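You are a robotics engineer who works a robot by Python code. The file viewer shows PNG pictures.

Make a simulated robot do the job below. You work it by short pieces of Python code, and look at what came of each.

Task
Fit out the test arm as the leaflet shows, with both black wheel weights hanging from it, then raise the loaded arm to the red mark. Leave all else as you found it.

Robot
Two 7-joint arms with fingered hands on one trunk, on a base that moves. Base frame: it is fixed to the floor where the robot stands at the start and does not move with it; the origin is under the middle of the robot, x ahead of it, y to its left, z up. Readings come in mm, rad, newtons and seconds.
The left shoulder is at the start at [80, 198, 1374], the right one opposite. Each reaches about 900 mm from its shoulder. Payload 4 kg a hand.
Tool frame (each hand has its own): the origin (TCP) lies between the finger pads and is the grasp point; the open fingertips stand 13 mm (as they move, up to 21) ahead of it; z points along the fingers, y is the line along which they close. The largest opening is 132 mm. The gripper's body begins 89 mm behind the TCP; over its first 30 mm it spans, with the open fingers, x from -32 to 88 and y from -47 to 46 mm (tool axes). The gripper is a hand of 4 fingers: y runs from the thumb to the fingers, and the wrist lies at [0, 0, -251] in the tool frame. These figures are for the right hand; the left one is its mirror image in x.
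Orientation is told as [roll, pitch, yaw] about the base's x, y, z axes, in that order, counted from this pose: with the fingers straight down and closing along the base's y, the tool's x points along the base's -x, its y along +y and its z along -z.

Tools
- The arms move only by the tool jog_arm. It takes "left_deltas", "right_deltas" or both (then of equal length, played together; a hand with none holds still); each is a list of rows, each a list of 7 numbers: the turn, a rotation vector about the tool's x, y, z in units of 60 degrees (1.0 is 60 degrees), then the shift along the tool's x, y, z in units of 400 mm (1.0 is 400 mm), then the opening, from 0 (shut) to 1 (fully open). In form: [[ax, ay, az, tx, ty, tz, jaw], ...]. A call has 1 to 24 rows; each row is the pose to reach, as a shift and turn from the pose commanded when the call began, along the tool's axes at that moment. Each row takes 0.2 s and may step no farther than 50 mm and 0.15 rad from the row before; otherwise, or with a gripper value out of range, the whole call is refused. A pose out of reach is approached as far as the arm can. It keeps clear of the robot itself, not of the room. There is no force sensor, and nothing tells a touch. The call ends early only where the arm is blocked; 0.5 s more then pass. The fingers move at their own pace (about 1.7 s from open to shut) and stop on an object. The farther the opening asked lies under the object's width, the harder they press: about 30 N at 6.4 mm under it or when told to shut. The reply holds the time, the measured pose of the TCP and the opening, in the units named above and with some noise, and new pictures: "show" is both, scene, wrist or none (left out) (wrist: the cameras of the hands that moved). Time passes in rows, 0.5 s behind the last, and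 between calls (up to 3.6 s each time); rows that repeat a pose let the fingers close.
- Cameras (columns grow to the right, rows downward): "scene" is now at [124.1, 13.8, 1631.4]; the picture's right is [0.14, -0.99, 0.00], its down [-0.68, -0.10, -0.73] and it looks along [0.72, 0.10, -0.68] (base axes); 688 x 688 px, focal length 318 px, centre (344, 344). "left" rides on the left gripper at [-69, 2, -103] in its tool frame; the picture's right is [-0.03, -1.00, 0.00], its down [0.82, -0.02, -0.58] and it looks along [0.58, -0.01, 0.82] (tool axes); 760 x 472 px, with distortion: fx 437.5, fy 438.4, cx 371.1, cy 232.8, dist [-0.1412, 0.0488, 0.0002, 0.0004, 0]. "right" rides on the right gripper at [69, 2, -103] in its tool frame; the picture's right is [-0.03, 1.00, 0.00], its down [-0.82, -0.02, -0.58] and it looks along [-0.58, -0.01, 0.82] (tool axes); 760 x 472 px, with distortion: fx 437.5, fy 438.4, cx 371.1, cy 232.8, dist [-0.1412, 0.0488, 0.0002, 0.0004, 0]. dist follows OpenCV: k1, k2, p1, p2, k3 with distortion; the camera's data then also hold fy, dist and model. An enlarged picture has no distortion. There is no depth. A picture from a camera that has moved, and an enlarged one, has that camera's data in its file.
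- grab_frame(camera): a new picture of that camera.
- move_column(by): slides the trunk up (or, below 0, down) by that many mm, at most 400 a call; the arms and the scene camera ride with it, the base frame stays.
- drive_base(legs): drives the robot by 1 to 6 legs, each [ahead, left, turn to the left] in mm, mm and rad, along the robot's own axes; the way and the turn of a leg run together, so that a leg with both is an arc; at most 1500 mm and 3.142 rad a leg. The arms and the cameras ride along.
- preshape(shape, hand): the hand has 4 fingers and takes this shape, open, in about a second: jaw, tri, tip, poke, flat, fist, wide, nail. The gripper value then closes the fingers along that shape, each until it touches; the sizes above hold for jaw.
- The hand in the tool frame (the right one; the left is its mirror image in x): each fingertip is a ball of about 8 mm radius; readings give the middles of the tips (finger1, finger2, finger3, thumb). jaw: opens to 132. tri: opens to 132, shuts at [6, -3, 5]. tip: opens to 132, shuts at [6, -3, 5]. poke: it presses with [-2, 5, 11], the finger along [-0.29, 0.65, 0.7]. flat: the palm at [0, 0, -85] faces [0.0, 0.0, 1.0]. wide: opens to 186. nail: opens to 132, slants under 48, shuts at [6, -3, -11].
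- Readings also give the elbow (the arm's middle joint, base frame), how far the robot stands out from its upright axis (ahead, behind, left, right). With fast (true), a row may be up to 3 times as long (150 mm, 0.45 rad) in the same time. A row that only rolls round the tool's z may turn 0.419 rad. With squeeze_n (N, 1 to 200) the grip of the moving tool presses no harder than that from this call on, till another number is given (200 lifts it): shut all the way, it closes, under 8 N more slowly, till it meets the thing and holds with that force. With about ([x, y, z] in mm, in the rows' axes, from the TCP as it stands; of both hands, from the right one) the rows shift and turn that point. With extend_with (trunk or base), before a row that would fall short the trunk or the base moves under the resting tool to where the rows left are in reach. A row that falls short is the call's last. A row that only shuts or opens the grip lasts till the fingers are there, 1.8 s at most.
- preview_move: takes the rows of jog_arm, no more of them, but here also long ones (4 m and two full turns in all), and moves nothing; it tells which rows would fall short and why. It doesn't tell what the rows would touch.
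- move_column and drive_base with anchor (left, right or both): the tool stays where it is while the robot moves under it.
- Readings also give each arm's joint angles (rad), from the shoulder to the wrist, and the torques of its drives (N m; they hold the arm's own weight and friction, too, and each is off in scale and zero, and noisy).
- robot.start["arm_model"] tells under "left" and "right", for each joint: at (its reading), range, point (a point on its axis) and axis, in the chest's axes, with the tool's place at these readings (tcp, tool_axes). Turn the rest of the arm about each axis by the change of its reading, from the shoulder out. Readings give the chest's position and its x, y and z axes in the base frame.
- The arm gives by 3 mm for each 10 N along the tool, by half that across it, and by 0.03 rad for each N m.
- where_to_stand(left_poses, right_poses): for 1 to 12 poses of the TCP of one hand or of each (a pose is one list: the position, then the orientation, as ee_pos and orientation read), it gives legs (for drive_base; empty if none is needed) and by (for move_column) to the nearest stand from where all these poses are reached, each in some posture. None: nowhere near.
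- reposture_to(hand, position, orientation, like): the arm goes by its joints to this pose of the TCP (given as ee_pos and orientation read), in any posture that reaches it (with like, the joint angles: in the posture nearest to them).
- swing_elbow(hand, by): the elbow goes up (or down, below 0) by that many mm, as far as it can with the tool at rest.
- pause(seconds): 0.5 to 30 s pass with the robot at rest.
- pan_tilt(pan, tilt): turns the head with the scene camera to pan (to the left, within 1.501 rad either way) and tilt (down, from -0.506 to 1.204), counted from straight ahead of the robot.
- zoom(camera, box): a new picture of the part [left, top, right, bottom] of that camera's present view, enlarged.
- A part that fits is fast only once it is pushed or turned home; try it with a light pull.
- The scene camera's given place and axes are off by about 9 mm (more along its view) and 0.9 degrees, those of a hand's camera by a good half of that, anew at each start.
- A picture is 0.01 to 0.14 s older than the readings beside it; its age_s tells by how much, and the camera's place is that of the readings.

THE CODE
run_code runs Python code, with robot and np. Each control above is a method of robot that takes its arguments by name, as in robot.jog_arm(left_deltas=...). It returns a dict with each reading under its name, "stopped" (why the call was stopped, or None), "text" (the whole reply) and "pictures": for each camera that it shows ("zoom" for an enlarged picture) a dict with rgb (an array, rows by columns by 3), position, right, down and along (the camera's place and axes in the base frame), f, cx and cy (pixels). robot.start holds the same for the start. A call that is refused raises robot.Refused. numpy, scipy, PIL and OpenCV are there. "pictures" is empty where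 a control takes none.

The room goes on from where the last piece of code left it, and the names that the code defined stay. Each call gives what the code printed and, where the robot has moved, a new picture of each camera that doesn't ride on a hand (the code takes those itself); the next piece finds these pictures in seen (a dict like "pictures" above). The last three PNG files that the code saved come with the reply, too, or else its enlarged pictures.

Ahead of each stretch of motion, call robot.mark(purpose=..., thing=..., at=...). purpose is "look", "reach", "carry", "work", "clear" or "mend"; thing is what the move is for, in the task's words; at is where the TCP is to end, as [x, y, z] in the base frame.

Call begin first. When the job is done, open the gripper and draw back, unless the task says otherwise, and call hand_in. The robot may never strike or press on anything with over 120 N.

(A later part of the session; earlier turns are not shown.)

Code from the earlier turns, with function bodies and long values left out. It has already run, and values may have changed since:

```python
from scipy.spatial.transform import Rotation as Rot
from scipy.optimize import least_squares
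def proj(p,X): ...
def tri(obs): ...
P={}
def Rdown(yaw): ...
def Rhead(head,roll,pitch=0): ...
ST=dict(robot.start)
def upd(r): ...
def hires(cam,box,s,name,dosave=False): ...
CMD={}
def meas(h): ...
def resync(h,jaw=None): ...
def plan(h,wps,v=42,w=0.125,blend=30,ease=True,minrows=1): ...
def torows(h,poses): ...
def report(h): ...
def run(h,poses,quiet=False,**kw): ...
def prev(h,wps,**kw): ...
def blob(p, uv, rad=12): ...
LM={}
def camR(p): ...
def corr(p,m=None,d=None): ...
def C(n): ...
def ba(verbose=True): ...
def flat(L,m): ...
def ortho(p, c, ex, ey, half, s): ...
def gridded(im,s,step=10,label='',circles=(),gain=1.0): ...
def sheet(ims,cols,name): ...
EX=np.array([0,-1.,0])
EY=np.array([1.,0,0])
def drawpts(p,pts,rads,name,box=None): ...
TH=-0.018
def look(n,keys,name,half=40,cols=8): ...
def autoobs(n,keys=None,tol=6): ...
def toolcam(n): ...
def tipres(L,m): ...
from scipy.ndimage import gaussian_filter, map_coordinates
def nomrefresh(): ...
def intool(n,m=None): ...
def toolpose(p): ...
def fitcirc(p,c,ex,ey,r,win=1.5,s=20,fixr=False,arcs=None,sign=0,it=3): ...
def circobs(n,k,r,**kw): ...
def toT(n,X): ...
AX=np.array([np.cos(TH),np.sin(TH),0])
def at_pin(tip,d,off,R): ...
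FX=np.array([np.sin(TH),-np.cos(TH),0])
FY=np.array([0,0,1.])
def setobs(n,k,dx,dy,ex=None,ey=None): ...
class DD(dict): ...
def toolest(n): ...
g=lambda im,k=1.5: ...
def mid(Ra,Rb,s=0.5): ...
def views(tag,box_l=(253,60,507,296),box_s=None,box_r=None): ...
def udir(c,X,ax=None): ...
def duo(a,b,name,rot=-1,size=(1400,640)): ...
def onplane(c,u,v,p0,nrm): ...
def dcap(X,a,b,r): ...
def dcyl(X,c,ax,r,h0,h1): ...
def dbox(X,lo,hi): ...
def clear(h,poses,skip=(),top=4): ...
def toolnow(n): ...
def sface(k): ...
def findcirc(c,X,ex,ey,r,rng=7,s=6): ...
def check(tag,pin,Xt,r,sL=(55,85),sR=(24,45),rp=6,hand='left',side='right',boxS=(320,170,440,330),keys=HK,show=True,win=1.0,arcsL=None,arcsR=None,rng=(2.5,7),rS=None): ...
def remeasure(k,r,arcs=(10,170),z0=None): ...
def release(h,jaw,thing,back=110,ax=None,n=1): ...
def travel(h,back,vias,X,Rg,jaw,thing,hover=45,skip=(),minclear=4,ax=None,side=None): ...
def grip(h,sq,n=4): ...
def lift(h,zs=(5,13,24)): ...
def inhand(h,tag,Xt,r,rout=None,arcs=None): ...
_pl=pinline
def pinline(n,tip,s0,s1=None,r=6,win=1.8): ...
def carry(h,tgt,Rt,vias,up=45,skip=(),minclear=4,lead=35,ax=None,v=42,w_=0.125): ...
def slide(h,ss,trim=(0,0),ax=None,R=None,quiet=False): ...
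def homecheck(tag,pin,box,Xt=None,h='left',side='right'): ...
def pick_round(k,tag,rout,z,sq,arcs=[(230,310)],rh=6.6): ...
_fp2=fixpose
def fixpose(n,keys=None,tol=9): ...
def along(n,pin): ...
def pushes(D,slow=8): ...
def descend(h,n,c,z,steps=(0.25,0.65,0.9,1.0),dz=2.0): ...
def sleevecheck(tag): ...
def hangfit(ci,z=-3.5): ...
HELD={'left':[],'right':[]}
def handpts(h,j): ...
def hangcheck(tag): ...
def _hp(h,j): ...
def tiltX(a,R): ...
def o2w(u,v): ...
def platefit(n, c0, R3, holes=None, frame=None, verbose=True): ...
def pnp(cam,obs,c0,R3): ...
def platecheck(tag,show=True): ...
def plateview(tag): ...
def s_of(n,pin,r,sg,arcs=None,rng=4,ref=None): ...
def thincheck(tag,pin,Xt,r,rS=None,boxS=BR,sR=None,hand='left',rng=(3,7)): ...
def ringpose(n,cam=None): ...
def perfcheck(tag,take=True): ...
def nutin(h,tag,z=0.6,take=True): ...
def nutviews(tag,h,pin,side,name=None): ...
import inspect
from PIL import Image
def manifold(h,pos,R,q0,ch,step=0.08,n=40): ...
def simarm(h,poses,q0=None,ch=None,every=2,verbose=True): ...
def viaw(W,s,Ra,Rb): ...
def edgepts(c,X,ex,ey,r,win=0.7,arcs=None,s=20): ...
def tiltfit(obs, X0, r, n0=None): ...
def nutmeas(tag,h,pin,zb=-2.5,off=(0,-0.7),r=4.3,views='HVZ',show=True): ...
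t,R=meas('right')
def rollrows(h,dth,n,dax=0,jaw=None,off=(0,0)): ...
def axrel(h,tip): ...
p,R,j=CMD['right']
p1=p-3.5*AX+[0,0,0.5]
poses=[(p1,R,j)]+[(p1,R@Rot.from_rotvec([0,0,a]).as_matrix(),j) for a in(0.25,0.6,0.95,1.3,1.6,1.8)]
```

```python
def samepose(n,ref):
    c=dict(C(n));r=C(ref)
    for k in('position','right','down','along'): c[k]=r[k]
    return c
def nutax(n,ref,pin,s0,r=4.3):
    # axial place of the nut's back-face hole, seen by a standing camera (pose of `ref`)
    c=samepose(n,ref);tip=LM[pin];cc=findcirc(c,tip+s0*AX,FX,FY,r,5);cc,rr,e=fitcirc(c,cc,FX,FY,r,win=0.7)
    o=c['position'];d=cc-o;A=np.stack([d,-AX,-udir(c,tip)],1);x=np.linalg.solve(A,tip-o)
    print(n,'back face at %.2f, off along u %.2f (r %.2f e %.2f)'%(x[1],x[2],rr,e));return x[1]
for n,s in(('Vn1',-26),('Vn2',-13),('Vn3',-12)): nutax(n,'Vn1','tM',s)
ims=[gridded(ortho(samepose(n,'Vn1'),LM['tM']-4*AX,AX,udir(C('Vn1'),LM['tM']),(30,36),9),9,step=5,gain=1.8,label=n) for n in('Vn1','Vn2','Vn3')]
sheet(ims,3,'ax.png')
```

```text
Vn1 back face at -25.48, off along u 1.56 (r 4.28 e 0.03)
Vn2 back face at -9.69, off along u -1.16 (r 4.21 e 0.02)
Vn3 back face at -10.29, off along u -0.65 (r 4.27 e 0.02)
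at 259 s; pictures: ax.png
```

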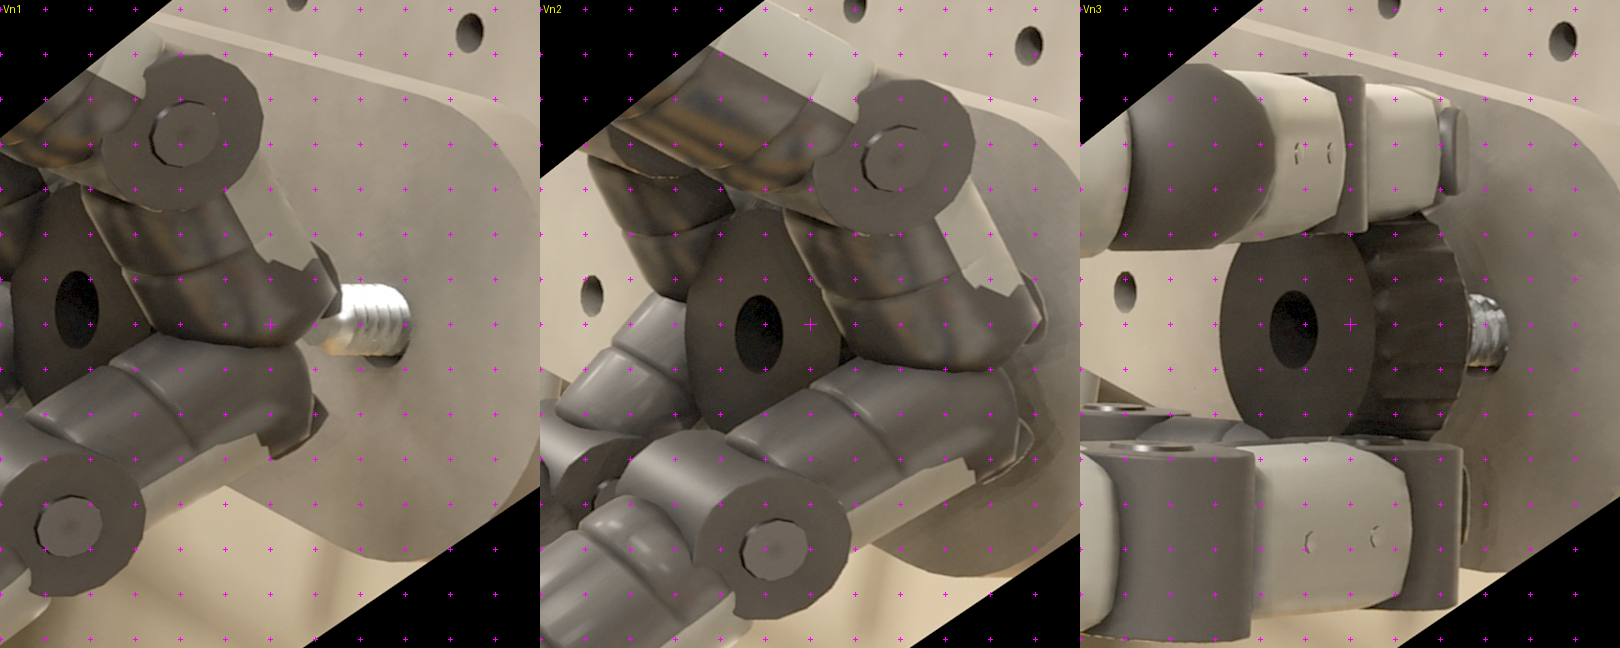

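```python
slide('right',[-4,-8,-8])
print(ST['right_joint torques'],ST['right_fingertips'],axrel('right',LM['tM']))
nutviews('n4','right','tM','left')
nutax('Vn4','Vn1','tM',-13)
ims=[gridded(ortho(samepose(n,'Vn1'),LM['tM']-4*AX,AX,udir(C('Vn1'),LM['tM']),(30,36),9),9,step=5,gain=1.8,label=n) for n in('Vn1','Vn3','Vn4')]
sheet(ims,3,'ax.png')
```

```text
right t=259.6 pos [ 843.1  393.3 1029.3] ori [-1.56  1.34  1.57] grip 4.0 | meas-cmd [ 3.44  0.8  -1.22] mrad [-0.38  2.91  1.74] q [-0.6  -0.35  0.49  1.96 -0.71 -0.93  2.82]
[-4.85, 8.6, 14.06, 11.1, -0.99, 1.33, 0.17] [[18.6, 6.1, 3.5], [-18.3, 4.4, 1.9], [-17.5, -6.3, 2.8], [19.9, -4.1, 2.6]] [-10.07   0.87  -0.92]
Vn4 back face at -12.89, off along u 0.86 (r 4.32 e 0.02)
at 260 s; pictures: scene, cn4.png, ax.png
```

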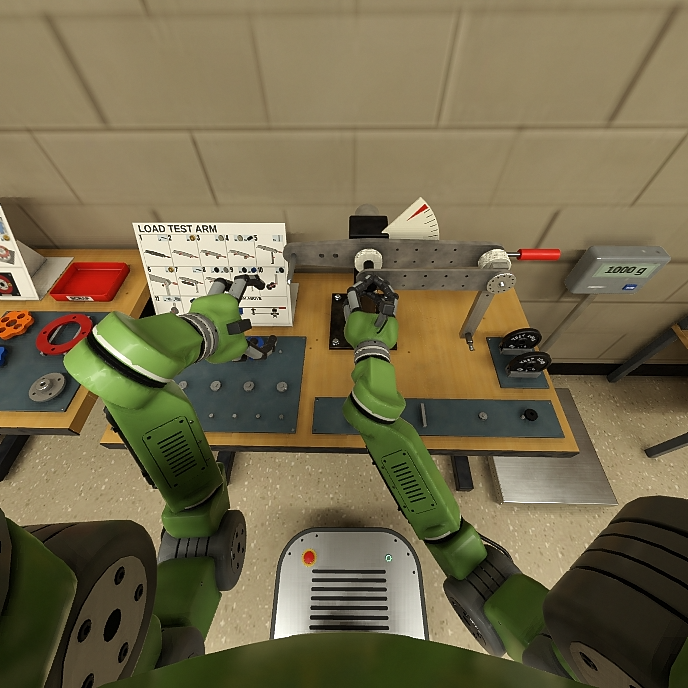

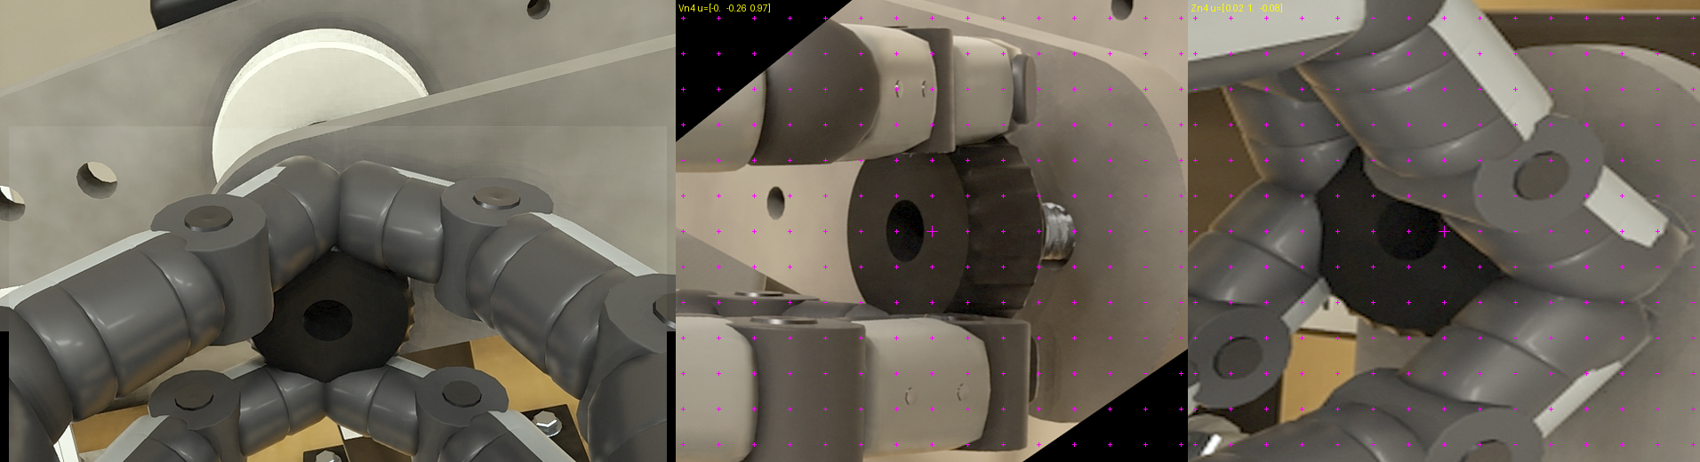

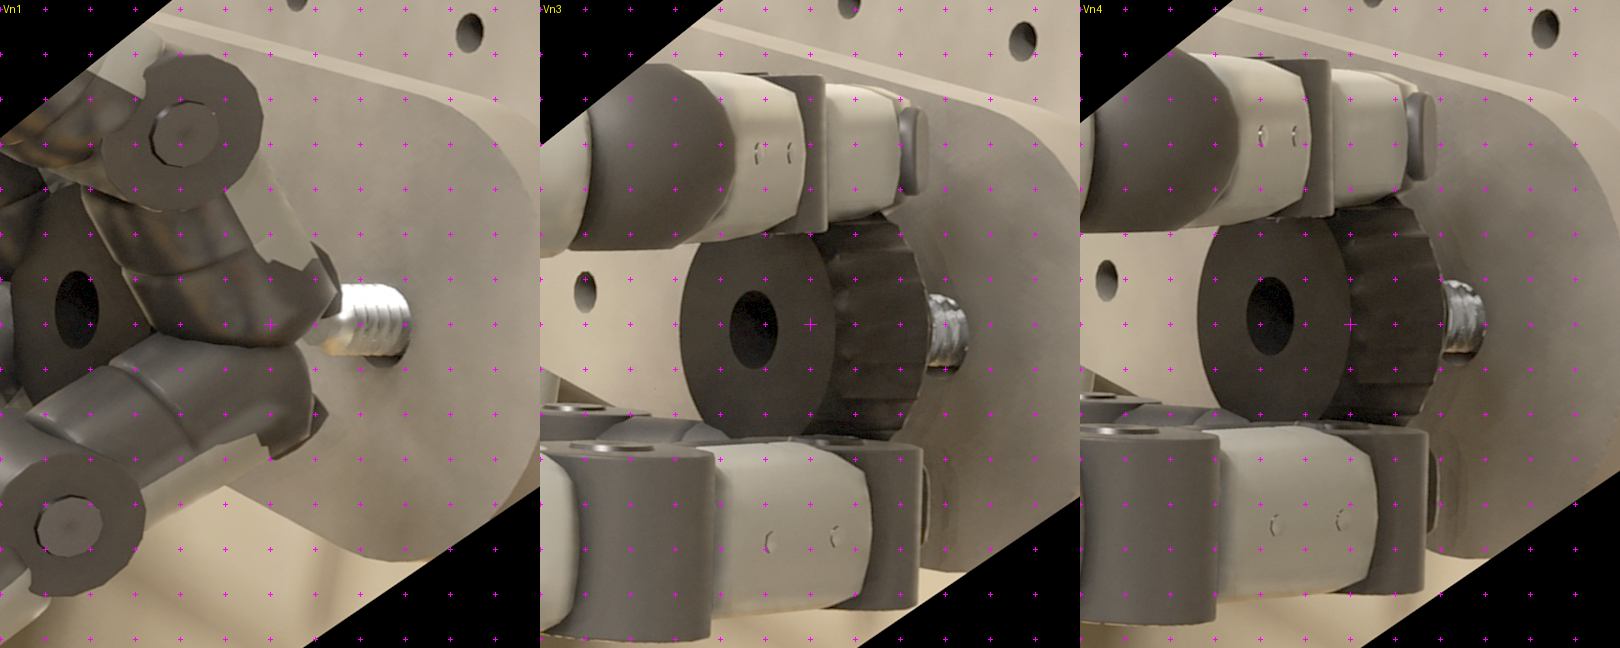

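```python
def Rz(a): return Rot.from_rotvec([0,0,a]).as_matrix()
def rolls(p,R,j,dth,step=0.41):
    n=int(np.ceil(abs(dth)/step+0.5));wt=np.ones(n);wt[-1]=0.5 if n>1 else 1
    return [(p,R@Rz(a),j) for a in np.cumsum(wt)/wt.sum()*dth]
def rewind(h,p,jaw=0.2,to=-2.8):
    p0,R,_=CMD[h];q7=ST[h+'_joint angles'][6]
    poses=[(p,R,0.0)] if np.linalg.norm(p-p0)>1.5 else []
    poses+=[(p,R,jaw)]+rolls(p,R,jaw,to-q7)
    run(h,poses,quiet=True)
def turn(h,dth,sq=20,feed=0.0):
    p,R,_=CMD[h];poses=[(p,R,0.0)]*2
    if feed: p=p+feed*R[:,2];poses+=[(p,R,0.0)]
    run(h,poses+rolls(p,R,0.0,dth),squeeze_n=sq)
    print('torques',ST[h+'_joint torques'])
pM=CMD['right'][0]+3.5*AX
print(axrel('right',LM['tM']),(pM-LM['tM'])@np.stack([AX,-FX,FY],1))
rewind('right',pM);report('right');print(ST['right_fingertips'],axrel('right',LM['tM']))
nutviews('n5','right','tM','left')
```

```text
[-10.07   0.87  -0.92] [-10.    0.    0.3]
right t=264.2 pos [ 843.5  393.2 1030.4] ori [-1.57  0.68  1.55] grip 24.9 | meas-cmd [ 0.34  0.77 -0.12] mrad [-5.59 -0.06  0.33] q [-0.6  -0.86  1.33  1.36 -1.02 -0.77 -2.48]
[[18.0, 22.6, 6.2], [-18.0, 21.5, 6.3], [-18.2, -20.6, 5.1], [19.5, -21.5, 4.6]] [-9.67  0.77  0.18]
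at 264 s; pictures: scene, cn5.png
```

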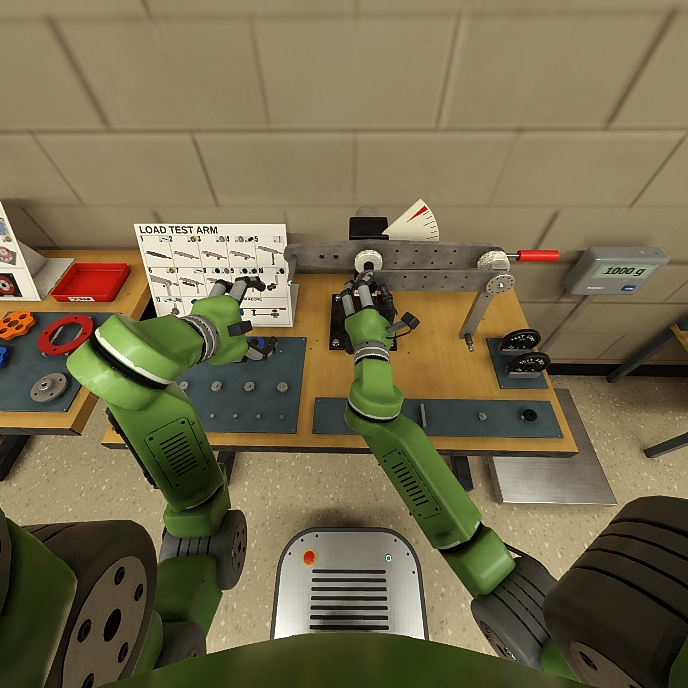

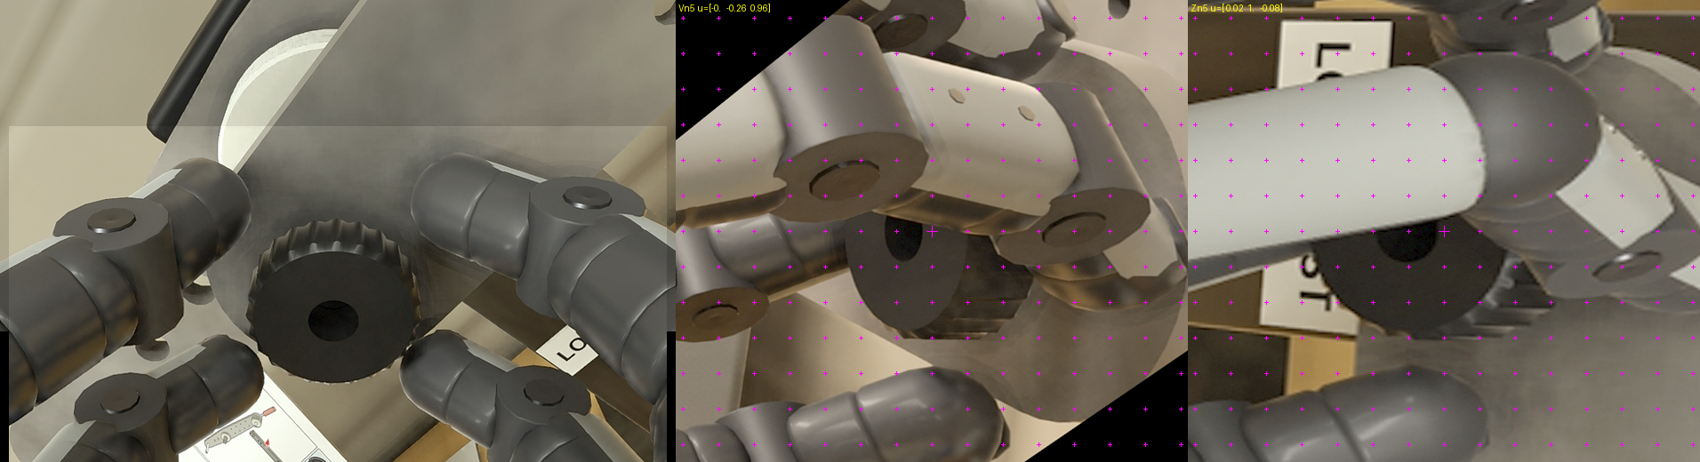

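```python
turn('right',5.62+0.1,feed=0);print(axrel('right',LM['tM']))
nutviews('n6','right','tM','left')
ims=[gridded(ortho(samepose(n,'Vn1'),LM['tM']-4*AX,AX,udir(C('Vn1'),LM['tM']),(30,36),9),9,step=5,gain=1.8,label=n) for n in('Vn4','Vn6')]
sheet(ims,2,'ax.png')
```

```text
right t=268.6 pos [ 845.1  392.9 1028.8] ori [-1.58  1.24  1.54] grip 0.0 | meas-cmd [ 1.94  0.47 -1.72] mrad [ 1.54 -2.37 -1.98] q [-0.59 -0.31  0.42  1.99 -0.72 -0.92  2.93]
torques [-4.89, 9.3, 13.1, 11.02, -1.06, 1.23, 0.19]
[-8.06  0.5  -1.42]
at 269 s; pictures: scene, cn6.png, ax.png
```

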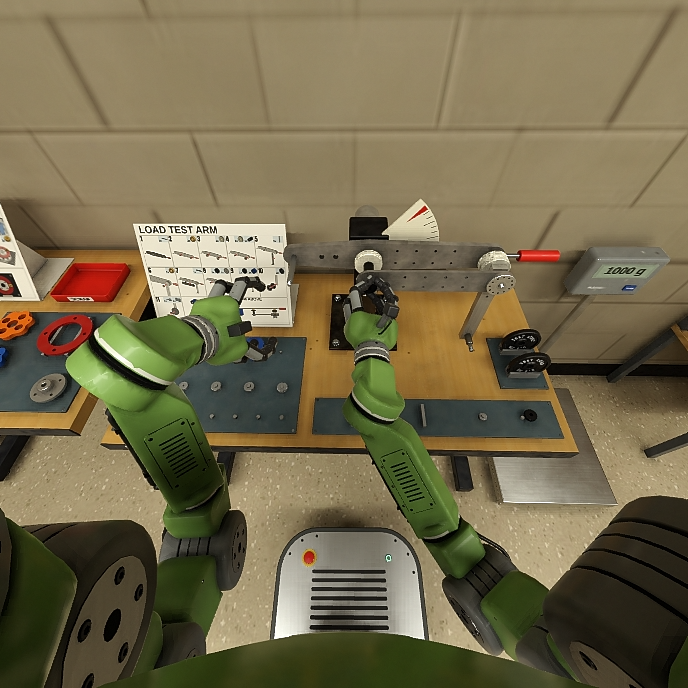

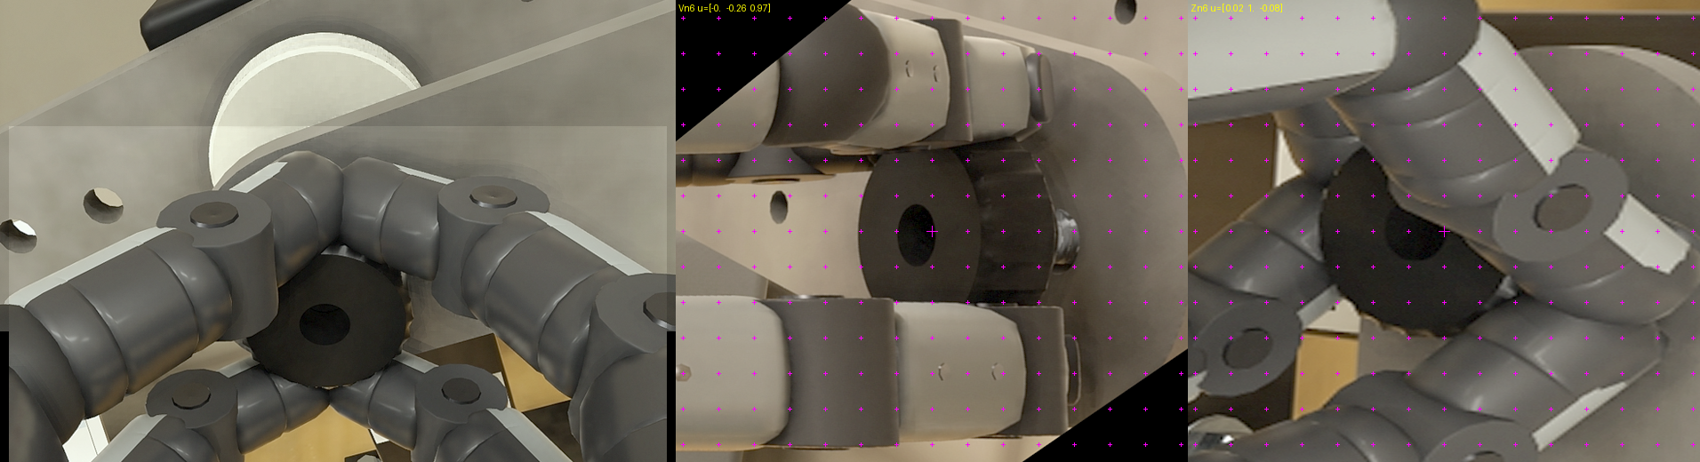

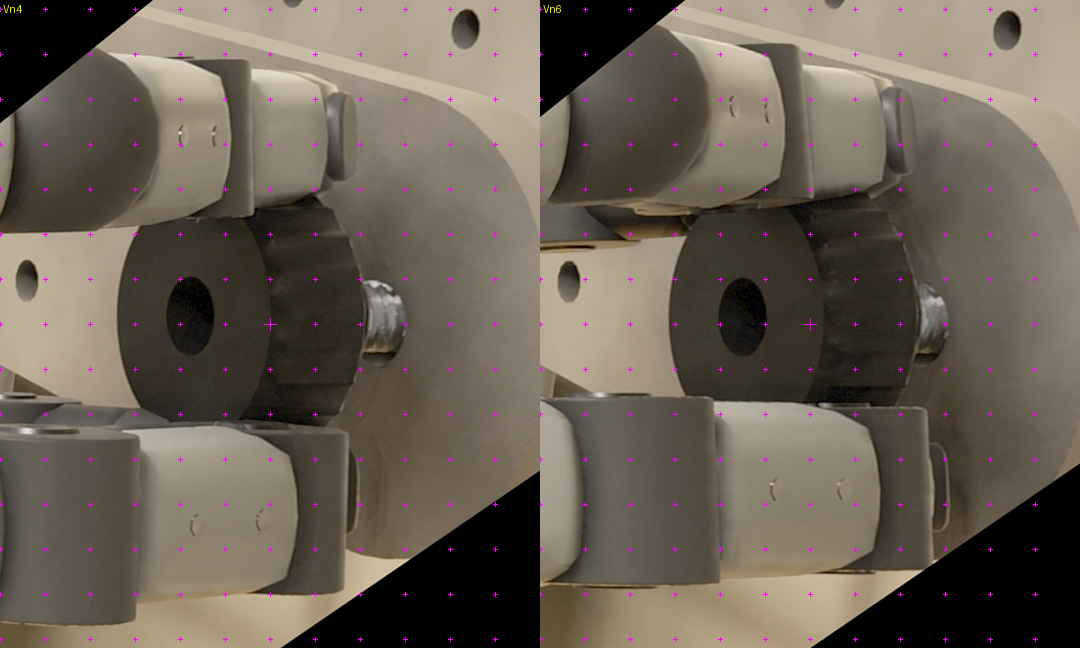

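```python
def stroke(h,p,sq=20,dth=5.72,jaw=0.2):
    p0,R,_=CMD[h]
    poses=[(p,R,0.0)] if np.linalg.norm(p-p0)>1.5 else []
    run(h,poses+[(p,R,jaw)]+rolls(p,R,jaw,-dth),quiet=True)
    if ST['stopped']: return False
    turn(h,dth,sq);return not ST['stopped']
def sideim(n,pin,side,d=-4):
    X=LM[pin]+d*AX;pr=robot.grab_frame(camera=side)['pictures'][side];pr['cam']=side;uv=proj(corr(pr),X)
    wd,ht,s=(126,78,6) if side!='scene' else (57,57,12)
    hires(side,[uv[0]-wd/2,uv[1]-ht/2,uv[0]+wd/2,uv[1]+ht/2],s,n);c=C(n)
    return gridded(ortho(c,X,AX,udir(c,X),(26,26),10),10,step=5,gain=1.8,label=n)
ims=[]
for k,a in enumerate((1.0,1.4,1.5)):
    if not stroke('right',pM+a*AX): break
    print(axrel('right',LM['tM']));ims.append(sideim('Vs%d'%k,'tM','left'))
    if abs(ST['right_joint torques'][6])>0.45: break
sheet(ims,3,'ax.png')
```

```text
right t=277.5 pos [ 846.7  394.  1029.4] ori [-1.59  1.25  1.53] grip 0.1 | meas-cmd [ 2.54  1.58 -1.12] mrad [-4.59 -6.04 -4.61] q [-0.59 -0.29  0.39  2.   -0.72 -0.92  2.92]
torques [-5.21, 8.45, 12.51, 10.03, -0.69, 0.99, 0.16]
[-6.48  1.63 -0.82]
right t=286.3 pos [ 846.7  392.3 1029.8] ori [-1.57  1.24  1.55] grip 4.3 | meas-cmd [ 2.14 -0.11 -0.72] mrad [ 4.6   0.5  -1.49] q [-0.59 -0.28  0.37  2.02 -0.7  -0.93  2.92]
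torques [-4.45, 10.02, 13.47, 10.79, -0.81, 1.52, 0.13]
[-6.45 -0.07 -0.42]
right t=295.1 pos [ 844.9  393.9 1029.6] ori [-1.57  1.24  1.55] grip 0.4 | meas-cmd [ 0.24  1.49 -0.92] mrad [ 1.58 -0.42 -0.66] q [-0.59 -0.27  0.36  2.02 -0.7  -0.92  2.91]
torques [-3.79, 9.01, 12.86, 10.57, -1.15, 0.79, 0.16]
[-8.28  1.5  -0.62]
at 295 s; pictures: scene, ax.png
```

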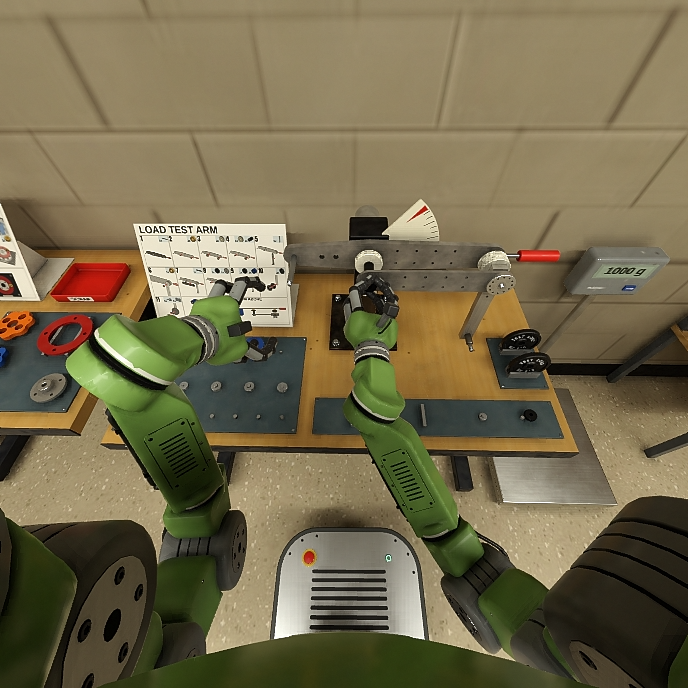

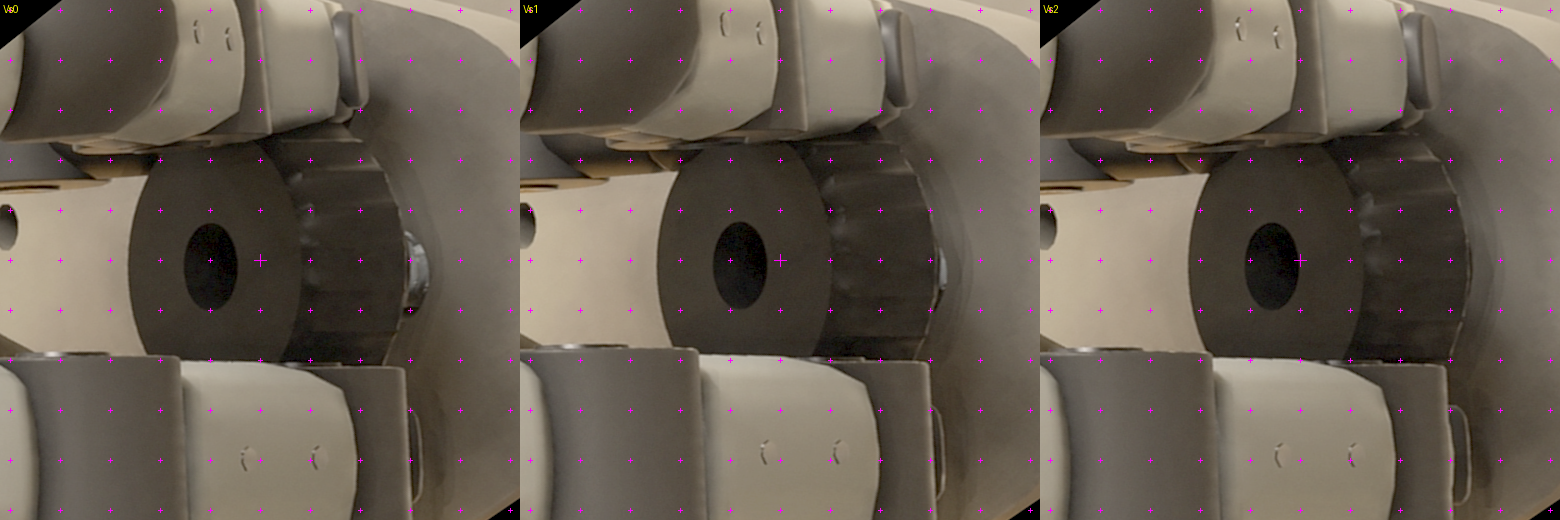

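```python
for k,a in ((3,2.9),(4,3.4)):
    if not stroke('right',pM+a*AX): break
    print(axrel('right',LM['tM']));ims.append(sideim('Vs%d'%k,'tM','left'))
    if abs(ST['right_joint torques'][6])>0.4: break
sheet(ims[2:],3,'ax.png')
```

```text
right t=303.4 pos [ 846.3  391.6 1029.3] ori [-1.57  1.24  1.55] grip 0.0 | meas-cmd [ 0.24 -0.78 -1.22] mrad [ 2.6   0.21 -3.55] q [-0.59 -0.27  0.36  2.02 -0.7  -0.92  2.91]
torques [-5.11, 9.12, 12.9, 10.95, -0.89, 1.36, 0.13]
[-6.84 -0.78 -0.92]
right t=312.3 pos [ 848.9  393.3 1031.2] ori [-1.67  1.29  1.46] grip 2.4 | meas-cmd [2.34 0.93 0.68] mrad [-50.09 -26.09   2.95] q [-0.58 -0.27  0.35  2.02 -0.74 -0.88  2.88]
torques [-4.28, 7.03, 11.28, 9.77, 1.66, 1.28, 1.48]
[-4.27  0.97  0.98]
at 312 s; pictures: scene, ax.png
```

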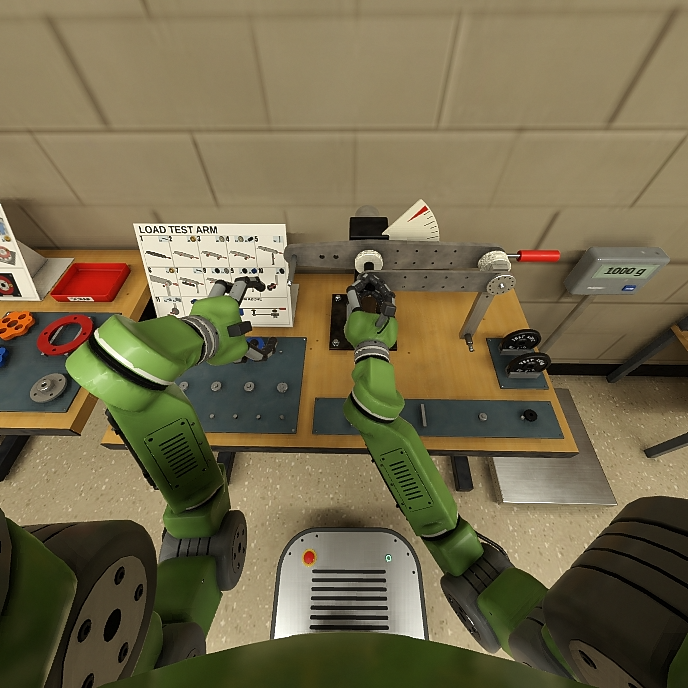

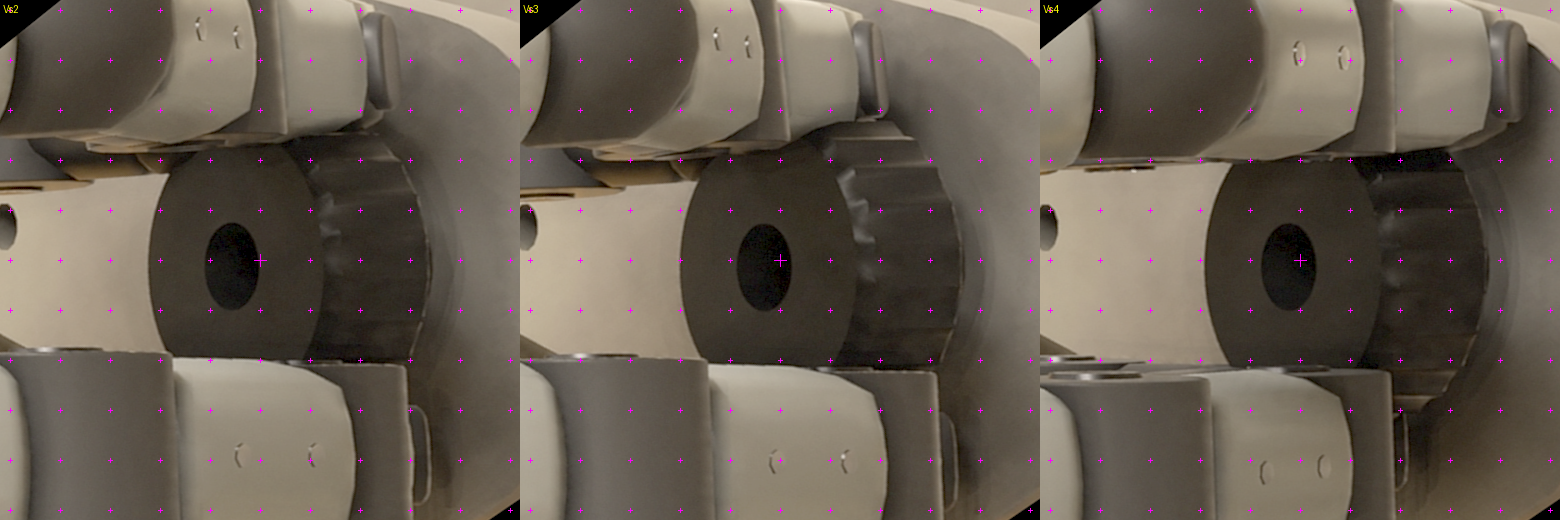

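```python
HELD['right']=[]
p,R,_=CMD['right']
robot.mark(purpose='clear',thing='knurled nut on the middle pin',at=[float(x) for x in p-36*AX])
run('right',[(p,R,0.25),(p-5*AX,R,0.25),(p-18*AX,R,0.25),(p-31*AX,R,0.25),(p-36*AX,R,0.25)])
nutviews('n7','right','tM','left')
for base in([245,317],[235,300]):
    chs=np.array([base[0]+3.8,base[1]-2.6,1226.]);print(base)
    RR=Rhead(TH,-np.pi/2);tR_=at_pin(LM['tR'],-10,[0,-0.7,12.5],RR)
    q,_=simarm('right',[(np.array([707.8,-22.9,722]),Rdown(0))]*6,q0=[0.3,-0.3,0.6,1.5,0,-2,-1.2],ch=chs,every=5)
    simarm('right',[(np.array([707.8,-22.9,722])*(1-s)+(tR_-30*AX)*s,mid(Rdown(0),RR,s)) for s in np.linspace(0,1,12)]+[(tR_,RR)]*2,q0=q,ch=chs,every=3)
    cl=dict(C('Vn7'));cl=robot.grab_frame(camera='left')['pictures']['left'];cl['cam']='left';d=np.r_[base[0]-273.8,base[1]-437.3,0]
    print('right pin in left camera',proj(corr(cl),LM['tR']-d),'cam',cl['position']+d)
```

```text
right t=315.2 pos [ 808.2  393.5 1030. ] ori [-1.58  1.24  1.54] grip 33.8 | meas-cmd [-2.36  0.48 -0.52] mrad [-1.49 -3.58  2.81] q [-0.67 -0.36  0.35  2.12 -0.75 -0.98  2.98]
[245, 317]
0 [708. -23. 722.] [ 0.35 -0.13  0.71  1.22  0.81 -2.26 -1.11] e 0.0 m 0.60 rear [  57. -191. -166.] elb [421.  82. 939.]
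5 [708. -23. 722.] [ 0.35 -0.16  0.79  1.16  0.79 -2.23 -1.13] e 0.0 m 0.63 rear [  52. -189. -166.] elb [420.  82. 945.]
0 [708. -23. 722.] [ 0.35 -0.17  0.8   1.14  0.79 -2.22 -1.13] e 0.0 m 0.64 rear [  51. -188. -165.] elb [420.  82. 946.]
3 [730.  20. 806.] [ 0.1  -0.45  0.83  1.63  0.41 -1.96 -1.41] e 0.0 m 0.70 rear [   5. -191. -151.] elb [349. 114. 932.]
6 [752.  63. 890.] [-0.13 -0.58  0.7   1.97 -0.01 -1.54 -1.76] e 0.0 m 0.58 rear [ -13. -210. -141.] elb [292. 112. 923.]
9 [774. 106. 974.] [-0.19 -0.63  0.57  2.13 -0.29 -0.98 -2.2 ] e 0.0 m 0.44 rear [ -19. -217. -136.] elb [255. 102. 920.]
12 [ 818.  134. 1030.] [-0.09 -0.54  0.58  2.03 -0.07 -0.59 -2.79] e 0.0 m 0.21 rear [  -8. -206. -144.] elb [283. 112. 916.]
13 [ 818.  134. 1030.] [-0.09 -0.54  0.58  2.03 -0.07 -0.59 -2.79] e 0.0 m 0.21 rear [  -8. -206. -144.] elb [283. 112. 916.]
right pin in left camera [366.78 370.67] cam [ 635.   559.3 1111.2]
[235, 300]
0 [708. -23. 722.] [ 0.3  -0.11  0.7   1.21  0.81 -2.26 -1.06] e 0.0 m 0.61 rear [  60. -192. -167.] elb [416.  68. 940.]
5 [708. -23. 722.] [ 0.3  -0.15  0.78  1.14  0.79 -2.22 -1.08] e 0.0 m 0.64 rear [  54. -191. -166.] elb [416.  68. 946.]
0 [708. -23. 722.] [ 0.3  -0.16  0.8   1.13  0.78 -2.21 -1.09] e 0.0 m 0.65 rear [  53. -190. -166.] elb [416.  68. 948.]
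3 [730.  20. 806.] [ 0.04 -0.42  0.83  1.6   0.4  -1.97 -1.36] e 0.0 m 0.73 rear [   9. -195. -153.] elb [348.  98. 933.]
6 [752.  63. 890.] [-0.19 -0.54  0.71  1.92 -0.04 -1.57 -1.7 ] e 0.0 m 0.61 rear [  -7. -214. -144.] elb [294.  95. 923.]
9 [774. 106. 974.] [-0.26 -0.59  0.59  2.08 -0.34 -1.02 -2.13] e 0.0 m 0.49 rear [ -13. -222. -139.] elb [260.  84. 919.]
12 [ 818.  134. 1030.] [-0.15 -0.52  0.61  1.98 -0.2  -0.61 -2.68] e 0.0 m 0.32 rear [  -4. -211. -146.] elb [285.  94. 916.]
13 [ 818.  134. 1030.] [-0.15 -0.52  0.61  1.97 -0.2  -0.6  -2.68] e 0.0 m 0.32 rear [  -4. -211. -146.] elb [285.  94. 916.]
right pin in left camera [375.93 357.53] cam [ 625.   542.3 1111.2]
at 315 s; pictures: scene, cn7.png
```

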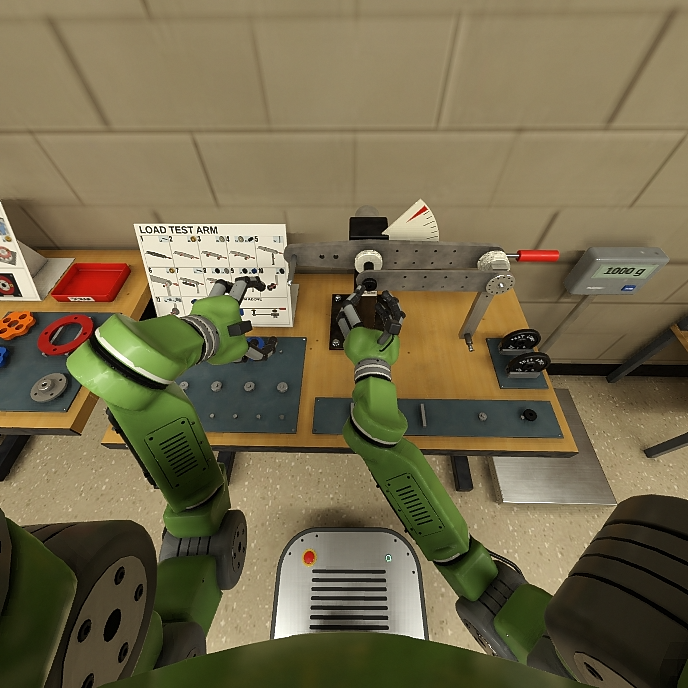

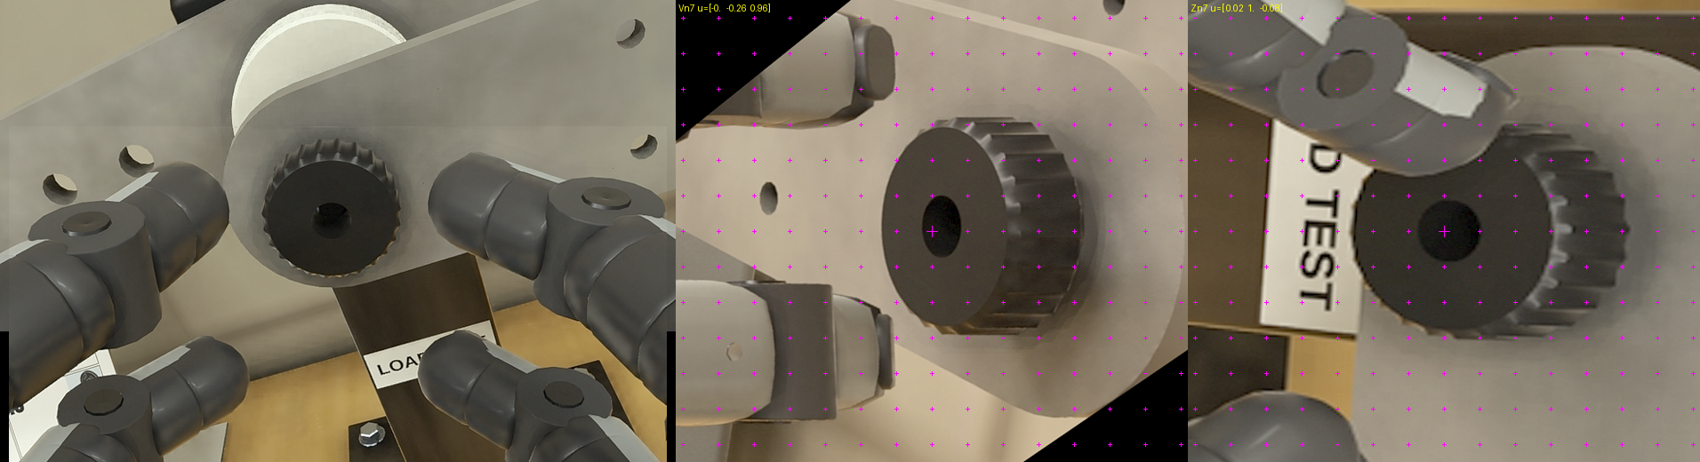

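```python
robot.mark(purpose='reach',thing='second knurled nut',at=[707.8,-22.9,722.0])
r=upd(robot.drive_base(legs=[[-39,-137,0]]));print(r['text'][:300]);print(ST['robot x, y, heading'],ST['chest position'])
resync('right');resync('left');report('right');report('left')
ims=[sideim('Vd0','tR','left',d=4),sideim('Zd0','tR','scene',d=4)]
pr=robot.grab_frame(camera='scene')['pictures']['scene'];pr['cam']='scene';uv=proj(corr(pr),LM['nutR'])
hires('scene',[uv[0]-28,uv[1]-28,uv[0]+29,uv[1]+29],12,'Zd1')
ims.append(gridded(ortho(C('Zd1'),np.r_[LM['nutR'][:2],722],EX,EY,26,10),10,step=5,gain=1.8,circles=[4.3,13]))
sheet(ims,3,'ax.png');print(LM['nutR'])
```

```text
clock: 317.1
left_ee_pos: [699.6, 455.5, 1067.3]
left_orientation: [-0.875, 0.255, 1.514]
left_grip_width: 78.4
left_shape: jaw
left_fingertips: [[-18.1, 46.7, 5.9], [18.0, 47.4, 4.9], [17.9, -46.4, 4.7], [-19.0, -47.1, 5.0]]
left_joint angles: [0.058, -0.386, 0.925, 2.248, 2.466, 2.442, -0.728]
lef
[234.7, 293.7, 0.003] [237.3, 298.8, 1229.4]
right t=317.1 pos [ 768.7  256.  1030.9] ori [-1.58  1.24  1.54] grip 33.2 | meas-cmd [0. 0. 0.] mrad [0. 0. 0.] q [-0.67 -0.36  0.35  2.12 -0.75 -0.98  2.98]
left t=317.1 pos [ 699.6  455.5 1067.3] ori [-0.88  0.26  1.51] grip 78.4 | meas-cmd [0. 0. 0.] mrad [0. 0. 0.] q [ 0.06 -0.39  0.93  2.25  2.47  2.44 -0.73]
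[707.77 -22.91 721.96]
at 317 s; pictures: scene, ax.png
```

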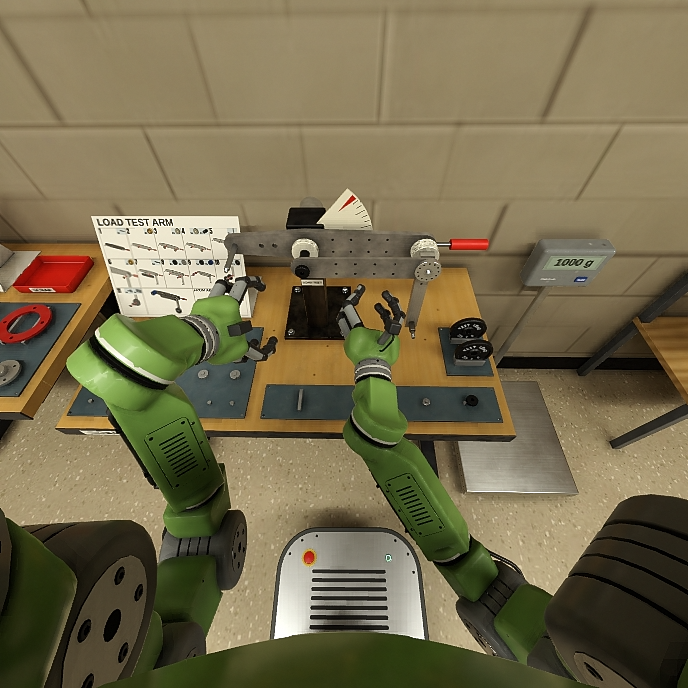

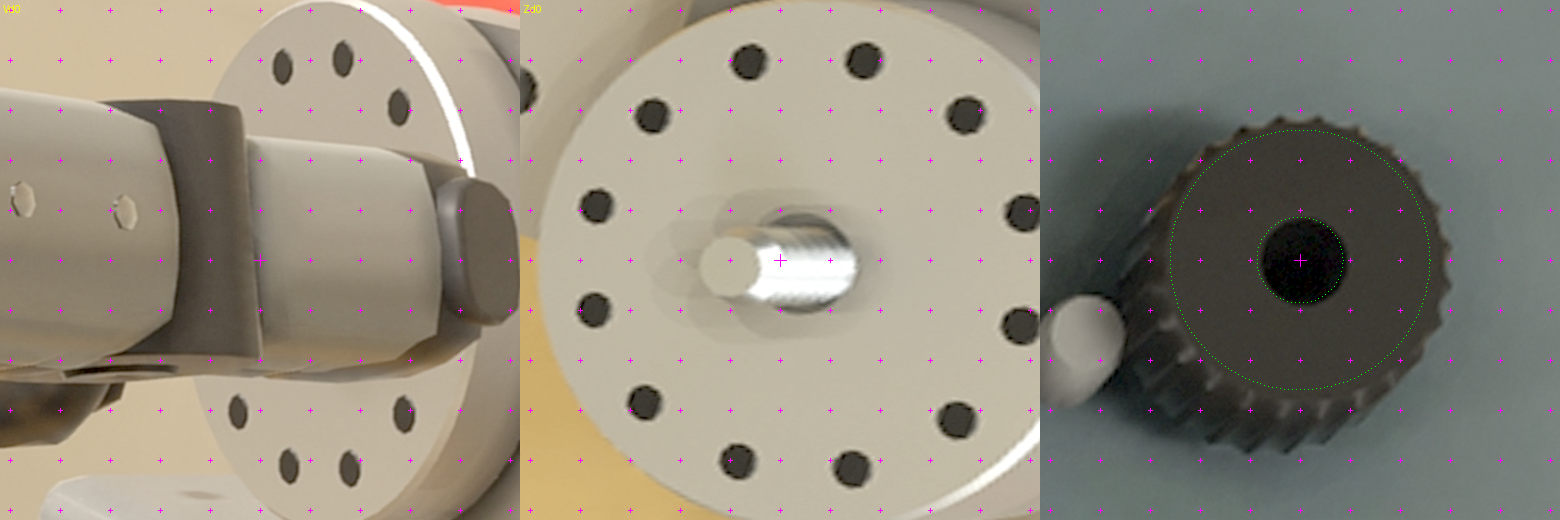

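```python
def Rpath(a,b,s): return Rhead(*[a[i]*(1-s)+b[i]*s for i in range(3)])
p0,R0c,_=CMD['right'];X=np.array([707.8,-23.2,722.]);Rg=Rhead(TH,0,np.pi/2)
roll0=3.47;print(Rot.from_matrix(Rhead(TH,roll0).T@R0c).as_rotvec())
A=(TH,roll0,0);B=(TH,0,np.pi/2)
w=[(np.array([762,190,985.]),Rpath(A,B,0.25),0.25),(np.array([742,115,920.]),Rpath(A,B,0.5),0.25),(np.array([722,40,850.]),Rpath(A,B,0.77),0.25),(X+[0,0,70],Rg,0.25),(X+[0,0,42],Rg,0.25)]
poses=plan('right',w,v=46,w=0.14,blend=20);simarm('right',poses,every=4);m=clear('right',poses,skip=('nutR',));r=prev('right',w,v=46,w=0.14,blend=20)
if m>15 and 'every row is in reach' in r['text']:
    run('right',poses+[poses[-1]])
    hires('right',[190,0,570,354],2,'Rq0');c=findcirc(C('Rq0'),X,EX,EY,4.3,4);c,rr,e=fitcirc(C('Rq0'),c,EX,EY,4.3,win=0.7);print(c,rr,e)
    sheet([g(P['Rq0']['rgb'],1.4),gridded(ortho(C('Rq0'),c,EX,EY,35,10),10,step=5,gain=1.6,circles=[rr,13])],2,'ax.png')
```

```text
[0. 0. 0.]
0 [ 768.  251. 1028.] [-0.64 -0.37  0.36  2.13 -0.68 -0.98  2.87] e 0.0 m 0.14 rear [  29. -235. -156.] elb [294.  85. 905.]
4 [ 764.  213. 1001.] [-0.48 -0.49  0.53  2.15 -0.22 -1.15  2.1 ] e 0.0 m 0.41 rear [   7. -235. -148.] elb [283.  84. 915.]
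8 [757. 173. 970.] [-0.3  -0.54  0.66  2.12  0.13 -1.4   1.49] e 0.0 m 0.44 rear [  -5. -224. -144.] elb [286.  91. 924.]
12 [746. 129. 932.] [-0.11 -0.55  0.76  2.05  0.44 -1.69  0.93] e 0.0 m 0.52 rear [  -9. -207. -144.] elb [299.  99. 930.]
16 [735.  88. 895.] [ 0.08 -0.49  0.83  1.9   0.73 -1.97  0.42] e 0.0 m 0.66 rear [  -1. -192. -148.] elb [326. 100. 935.]
20 [724.  48. 857.] [ 0.18 -0.4   0.88  1.7   0.89 -2.24 -0.01] e 0.0 m 0.62 rear [  14. -186. -155.] elb [359.  93. 943.]
24 [715.   8. 820.] [ 0.28 -0.28  0.92  1.42  1.03 -2.44 -0.47] e 0.0 m 0.42 rear [  34. -186. -161.] elb [396.  78. 955.]
28 [708. -23. 764.] [ 0.31 -0.14  0.81  1.21  0.92 -2.42 -0.94] e 0.0 m 0.45 rear [  56. -191. -166.] elb [421.  68. 955.]
clearance: ['table 44 (tip, row 28)', 'perfR 67 (tip, row 7)', 'pinR 69 (tip, row 7)', 'cover 70 (tip, row 6)']
29 rows; right hand would fall short: row 22 (row 22: the arm would meet the robot's body; short by 7.0 mm and 3.386 rad; another posture of the arm reaches the last pose; with extend_with the robot looks for a place from which the rows are in reach)
right fingertips at the last pose, as now bent (base frame): [[691.0, 3.0, 758.0], [727.0, 3.0, 758.0], [726.0, -46.0, 760.0], [690.0, -47.0, 760.0]]
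at 317 s; pictures: scene
```

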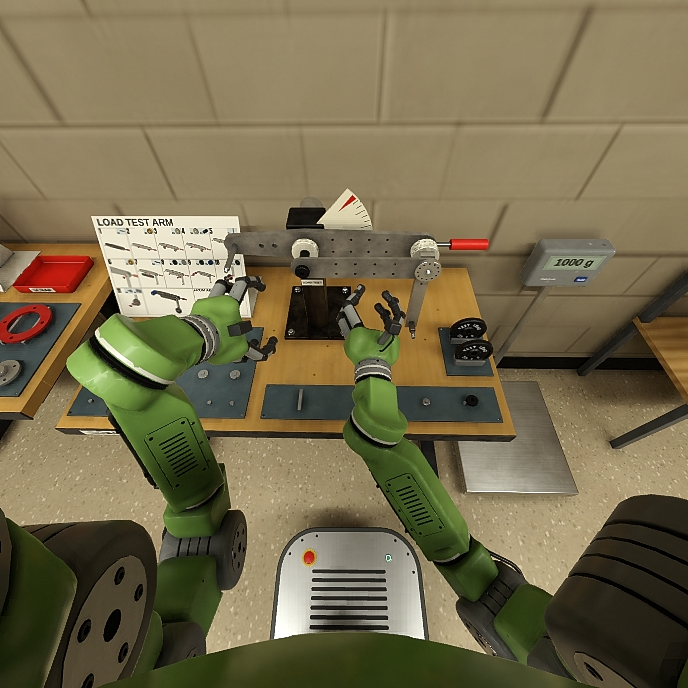

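```python
def unwrap(rows):
    rows=[list(r) for r in rows];pv=np.zeros(3)
    for r in rows:
        v=np.array(r[:3])*np.pi/3;n=np.linalg.norm(v)
        if n>1e-6:
            v=min([v*(1+k*2*np.pi/n) for k in(-1,0,1)],key=lambda x:np.linalg.norm(x-pv))
        pv=v;r[:3]=[float(x) for x in v/(np.pi/3)]
    return rows
def prevp(h,poses):
    n=len(poses)
    if n>24: poses=[poses[int(i)] for i in np.linspace(0,n-1,24)]
    r=robot.preview_move(**{h+'_deltas':unwrap(torows(h,poses))});print(n,'rows;',r['text'].split('\n')[0]);return 'every row is in reach' in r['text']
ok=prevp('right',poses)
if ok:
    run('right',poses+[poses[-1]])
    hires('right',[190,0,570,354],2,'Rq0');c=findcirc(C('Rq0'),X,EX,EY,4.3,4);c,rr,e=fitcirc(C('Rq0'),c,EX,EY,4.3,win=0.7);print(c,rr,e)
    sheet([g(P['Rq0']['rgb'],1.4),gridded(ortho(C('Rq0'),c,EX,EY,35,10),10,step=5,gain=1.6,circles=[rr,13])],2,'ax.png')
```

```text
29 rows; every row is in reach
right t=323.8 pos [708.  -24.4 764.2] ori [-0.    0.01 -0.02] grip 33.2 | meas-cmd [ 0.2 -1.2  0.2] mrad [-3.91  5.07  1.01] q [ 0.31 -0.04  0.6   1.39  1.02 -2.55 -0.84]
[708.05 -21.88 722.  ] 4.3143327514569885 0.019681479364595758
at 324 s; pictures: scene, ax.png
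```

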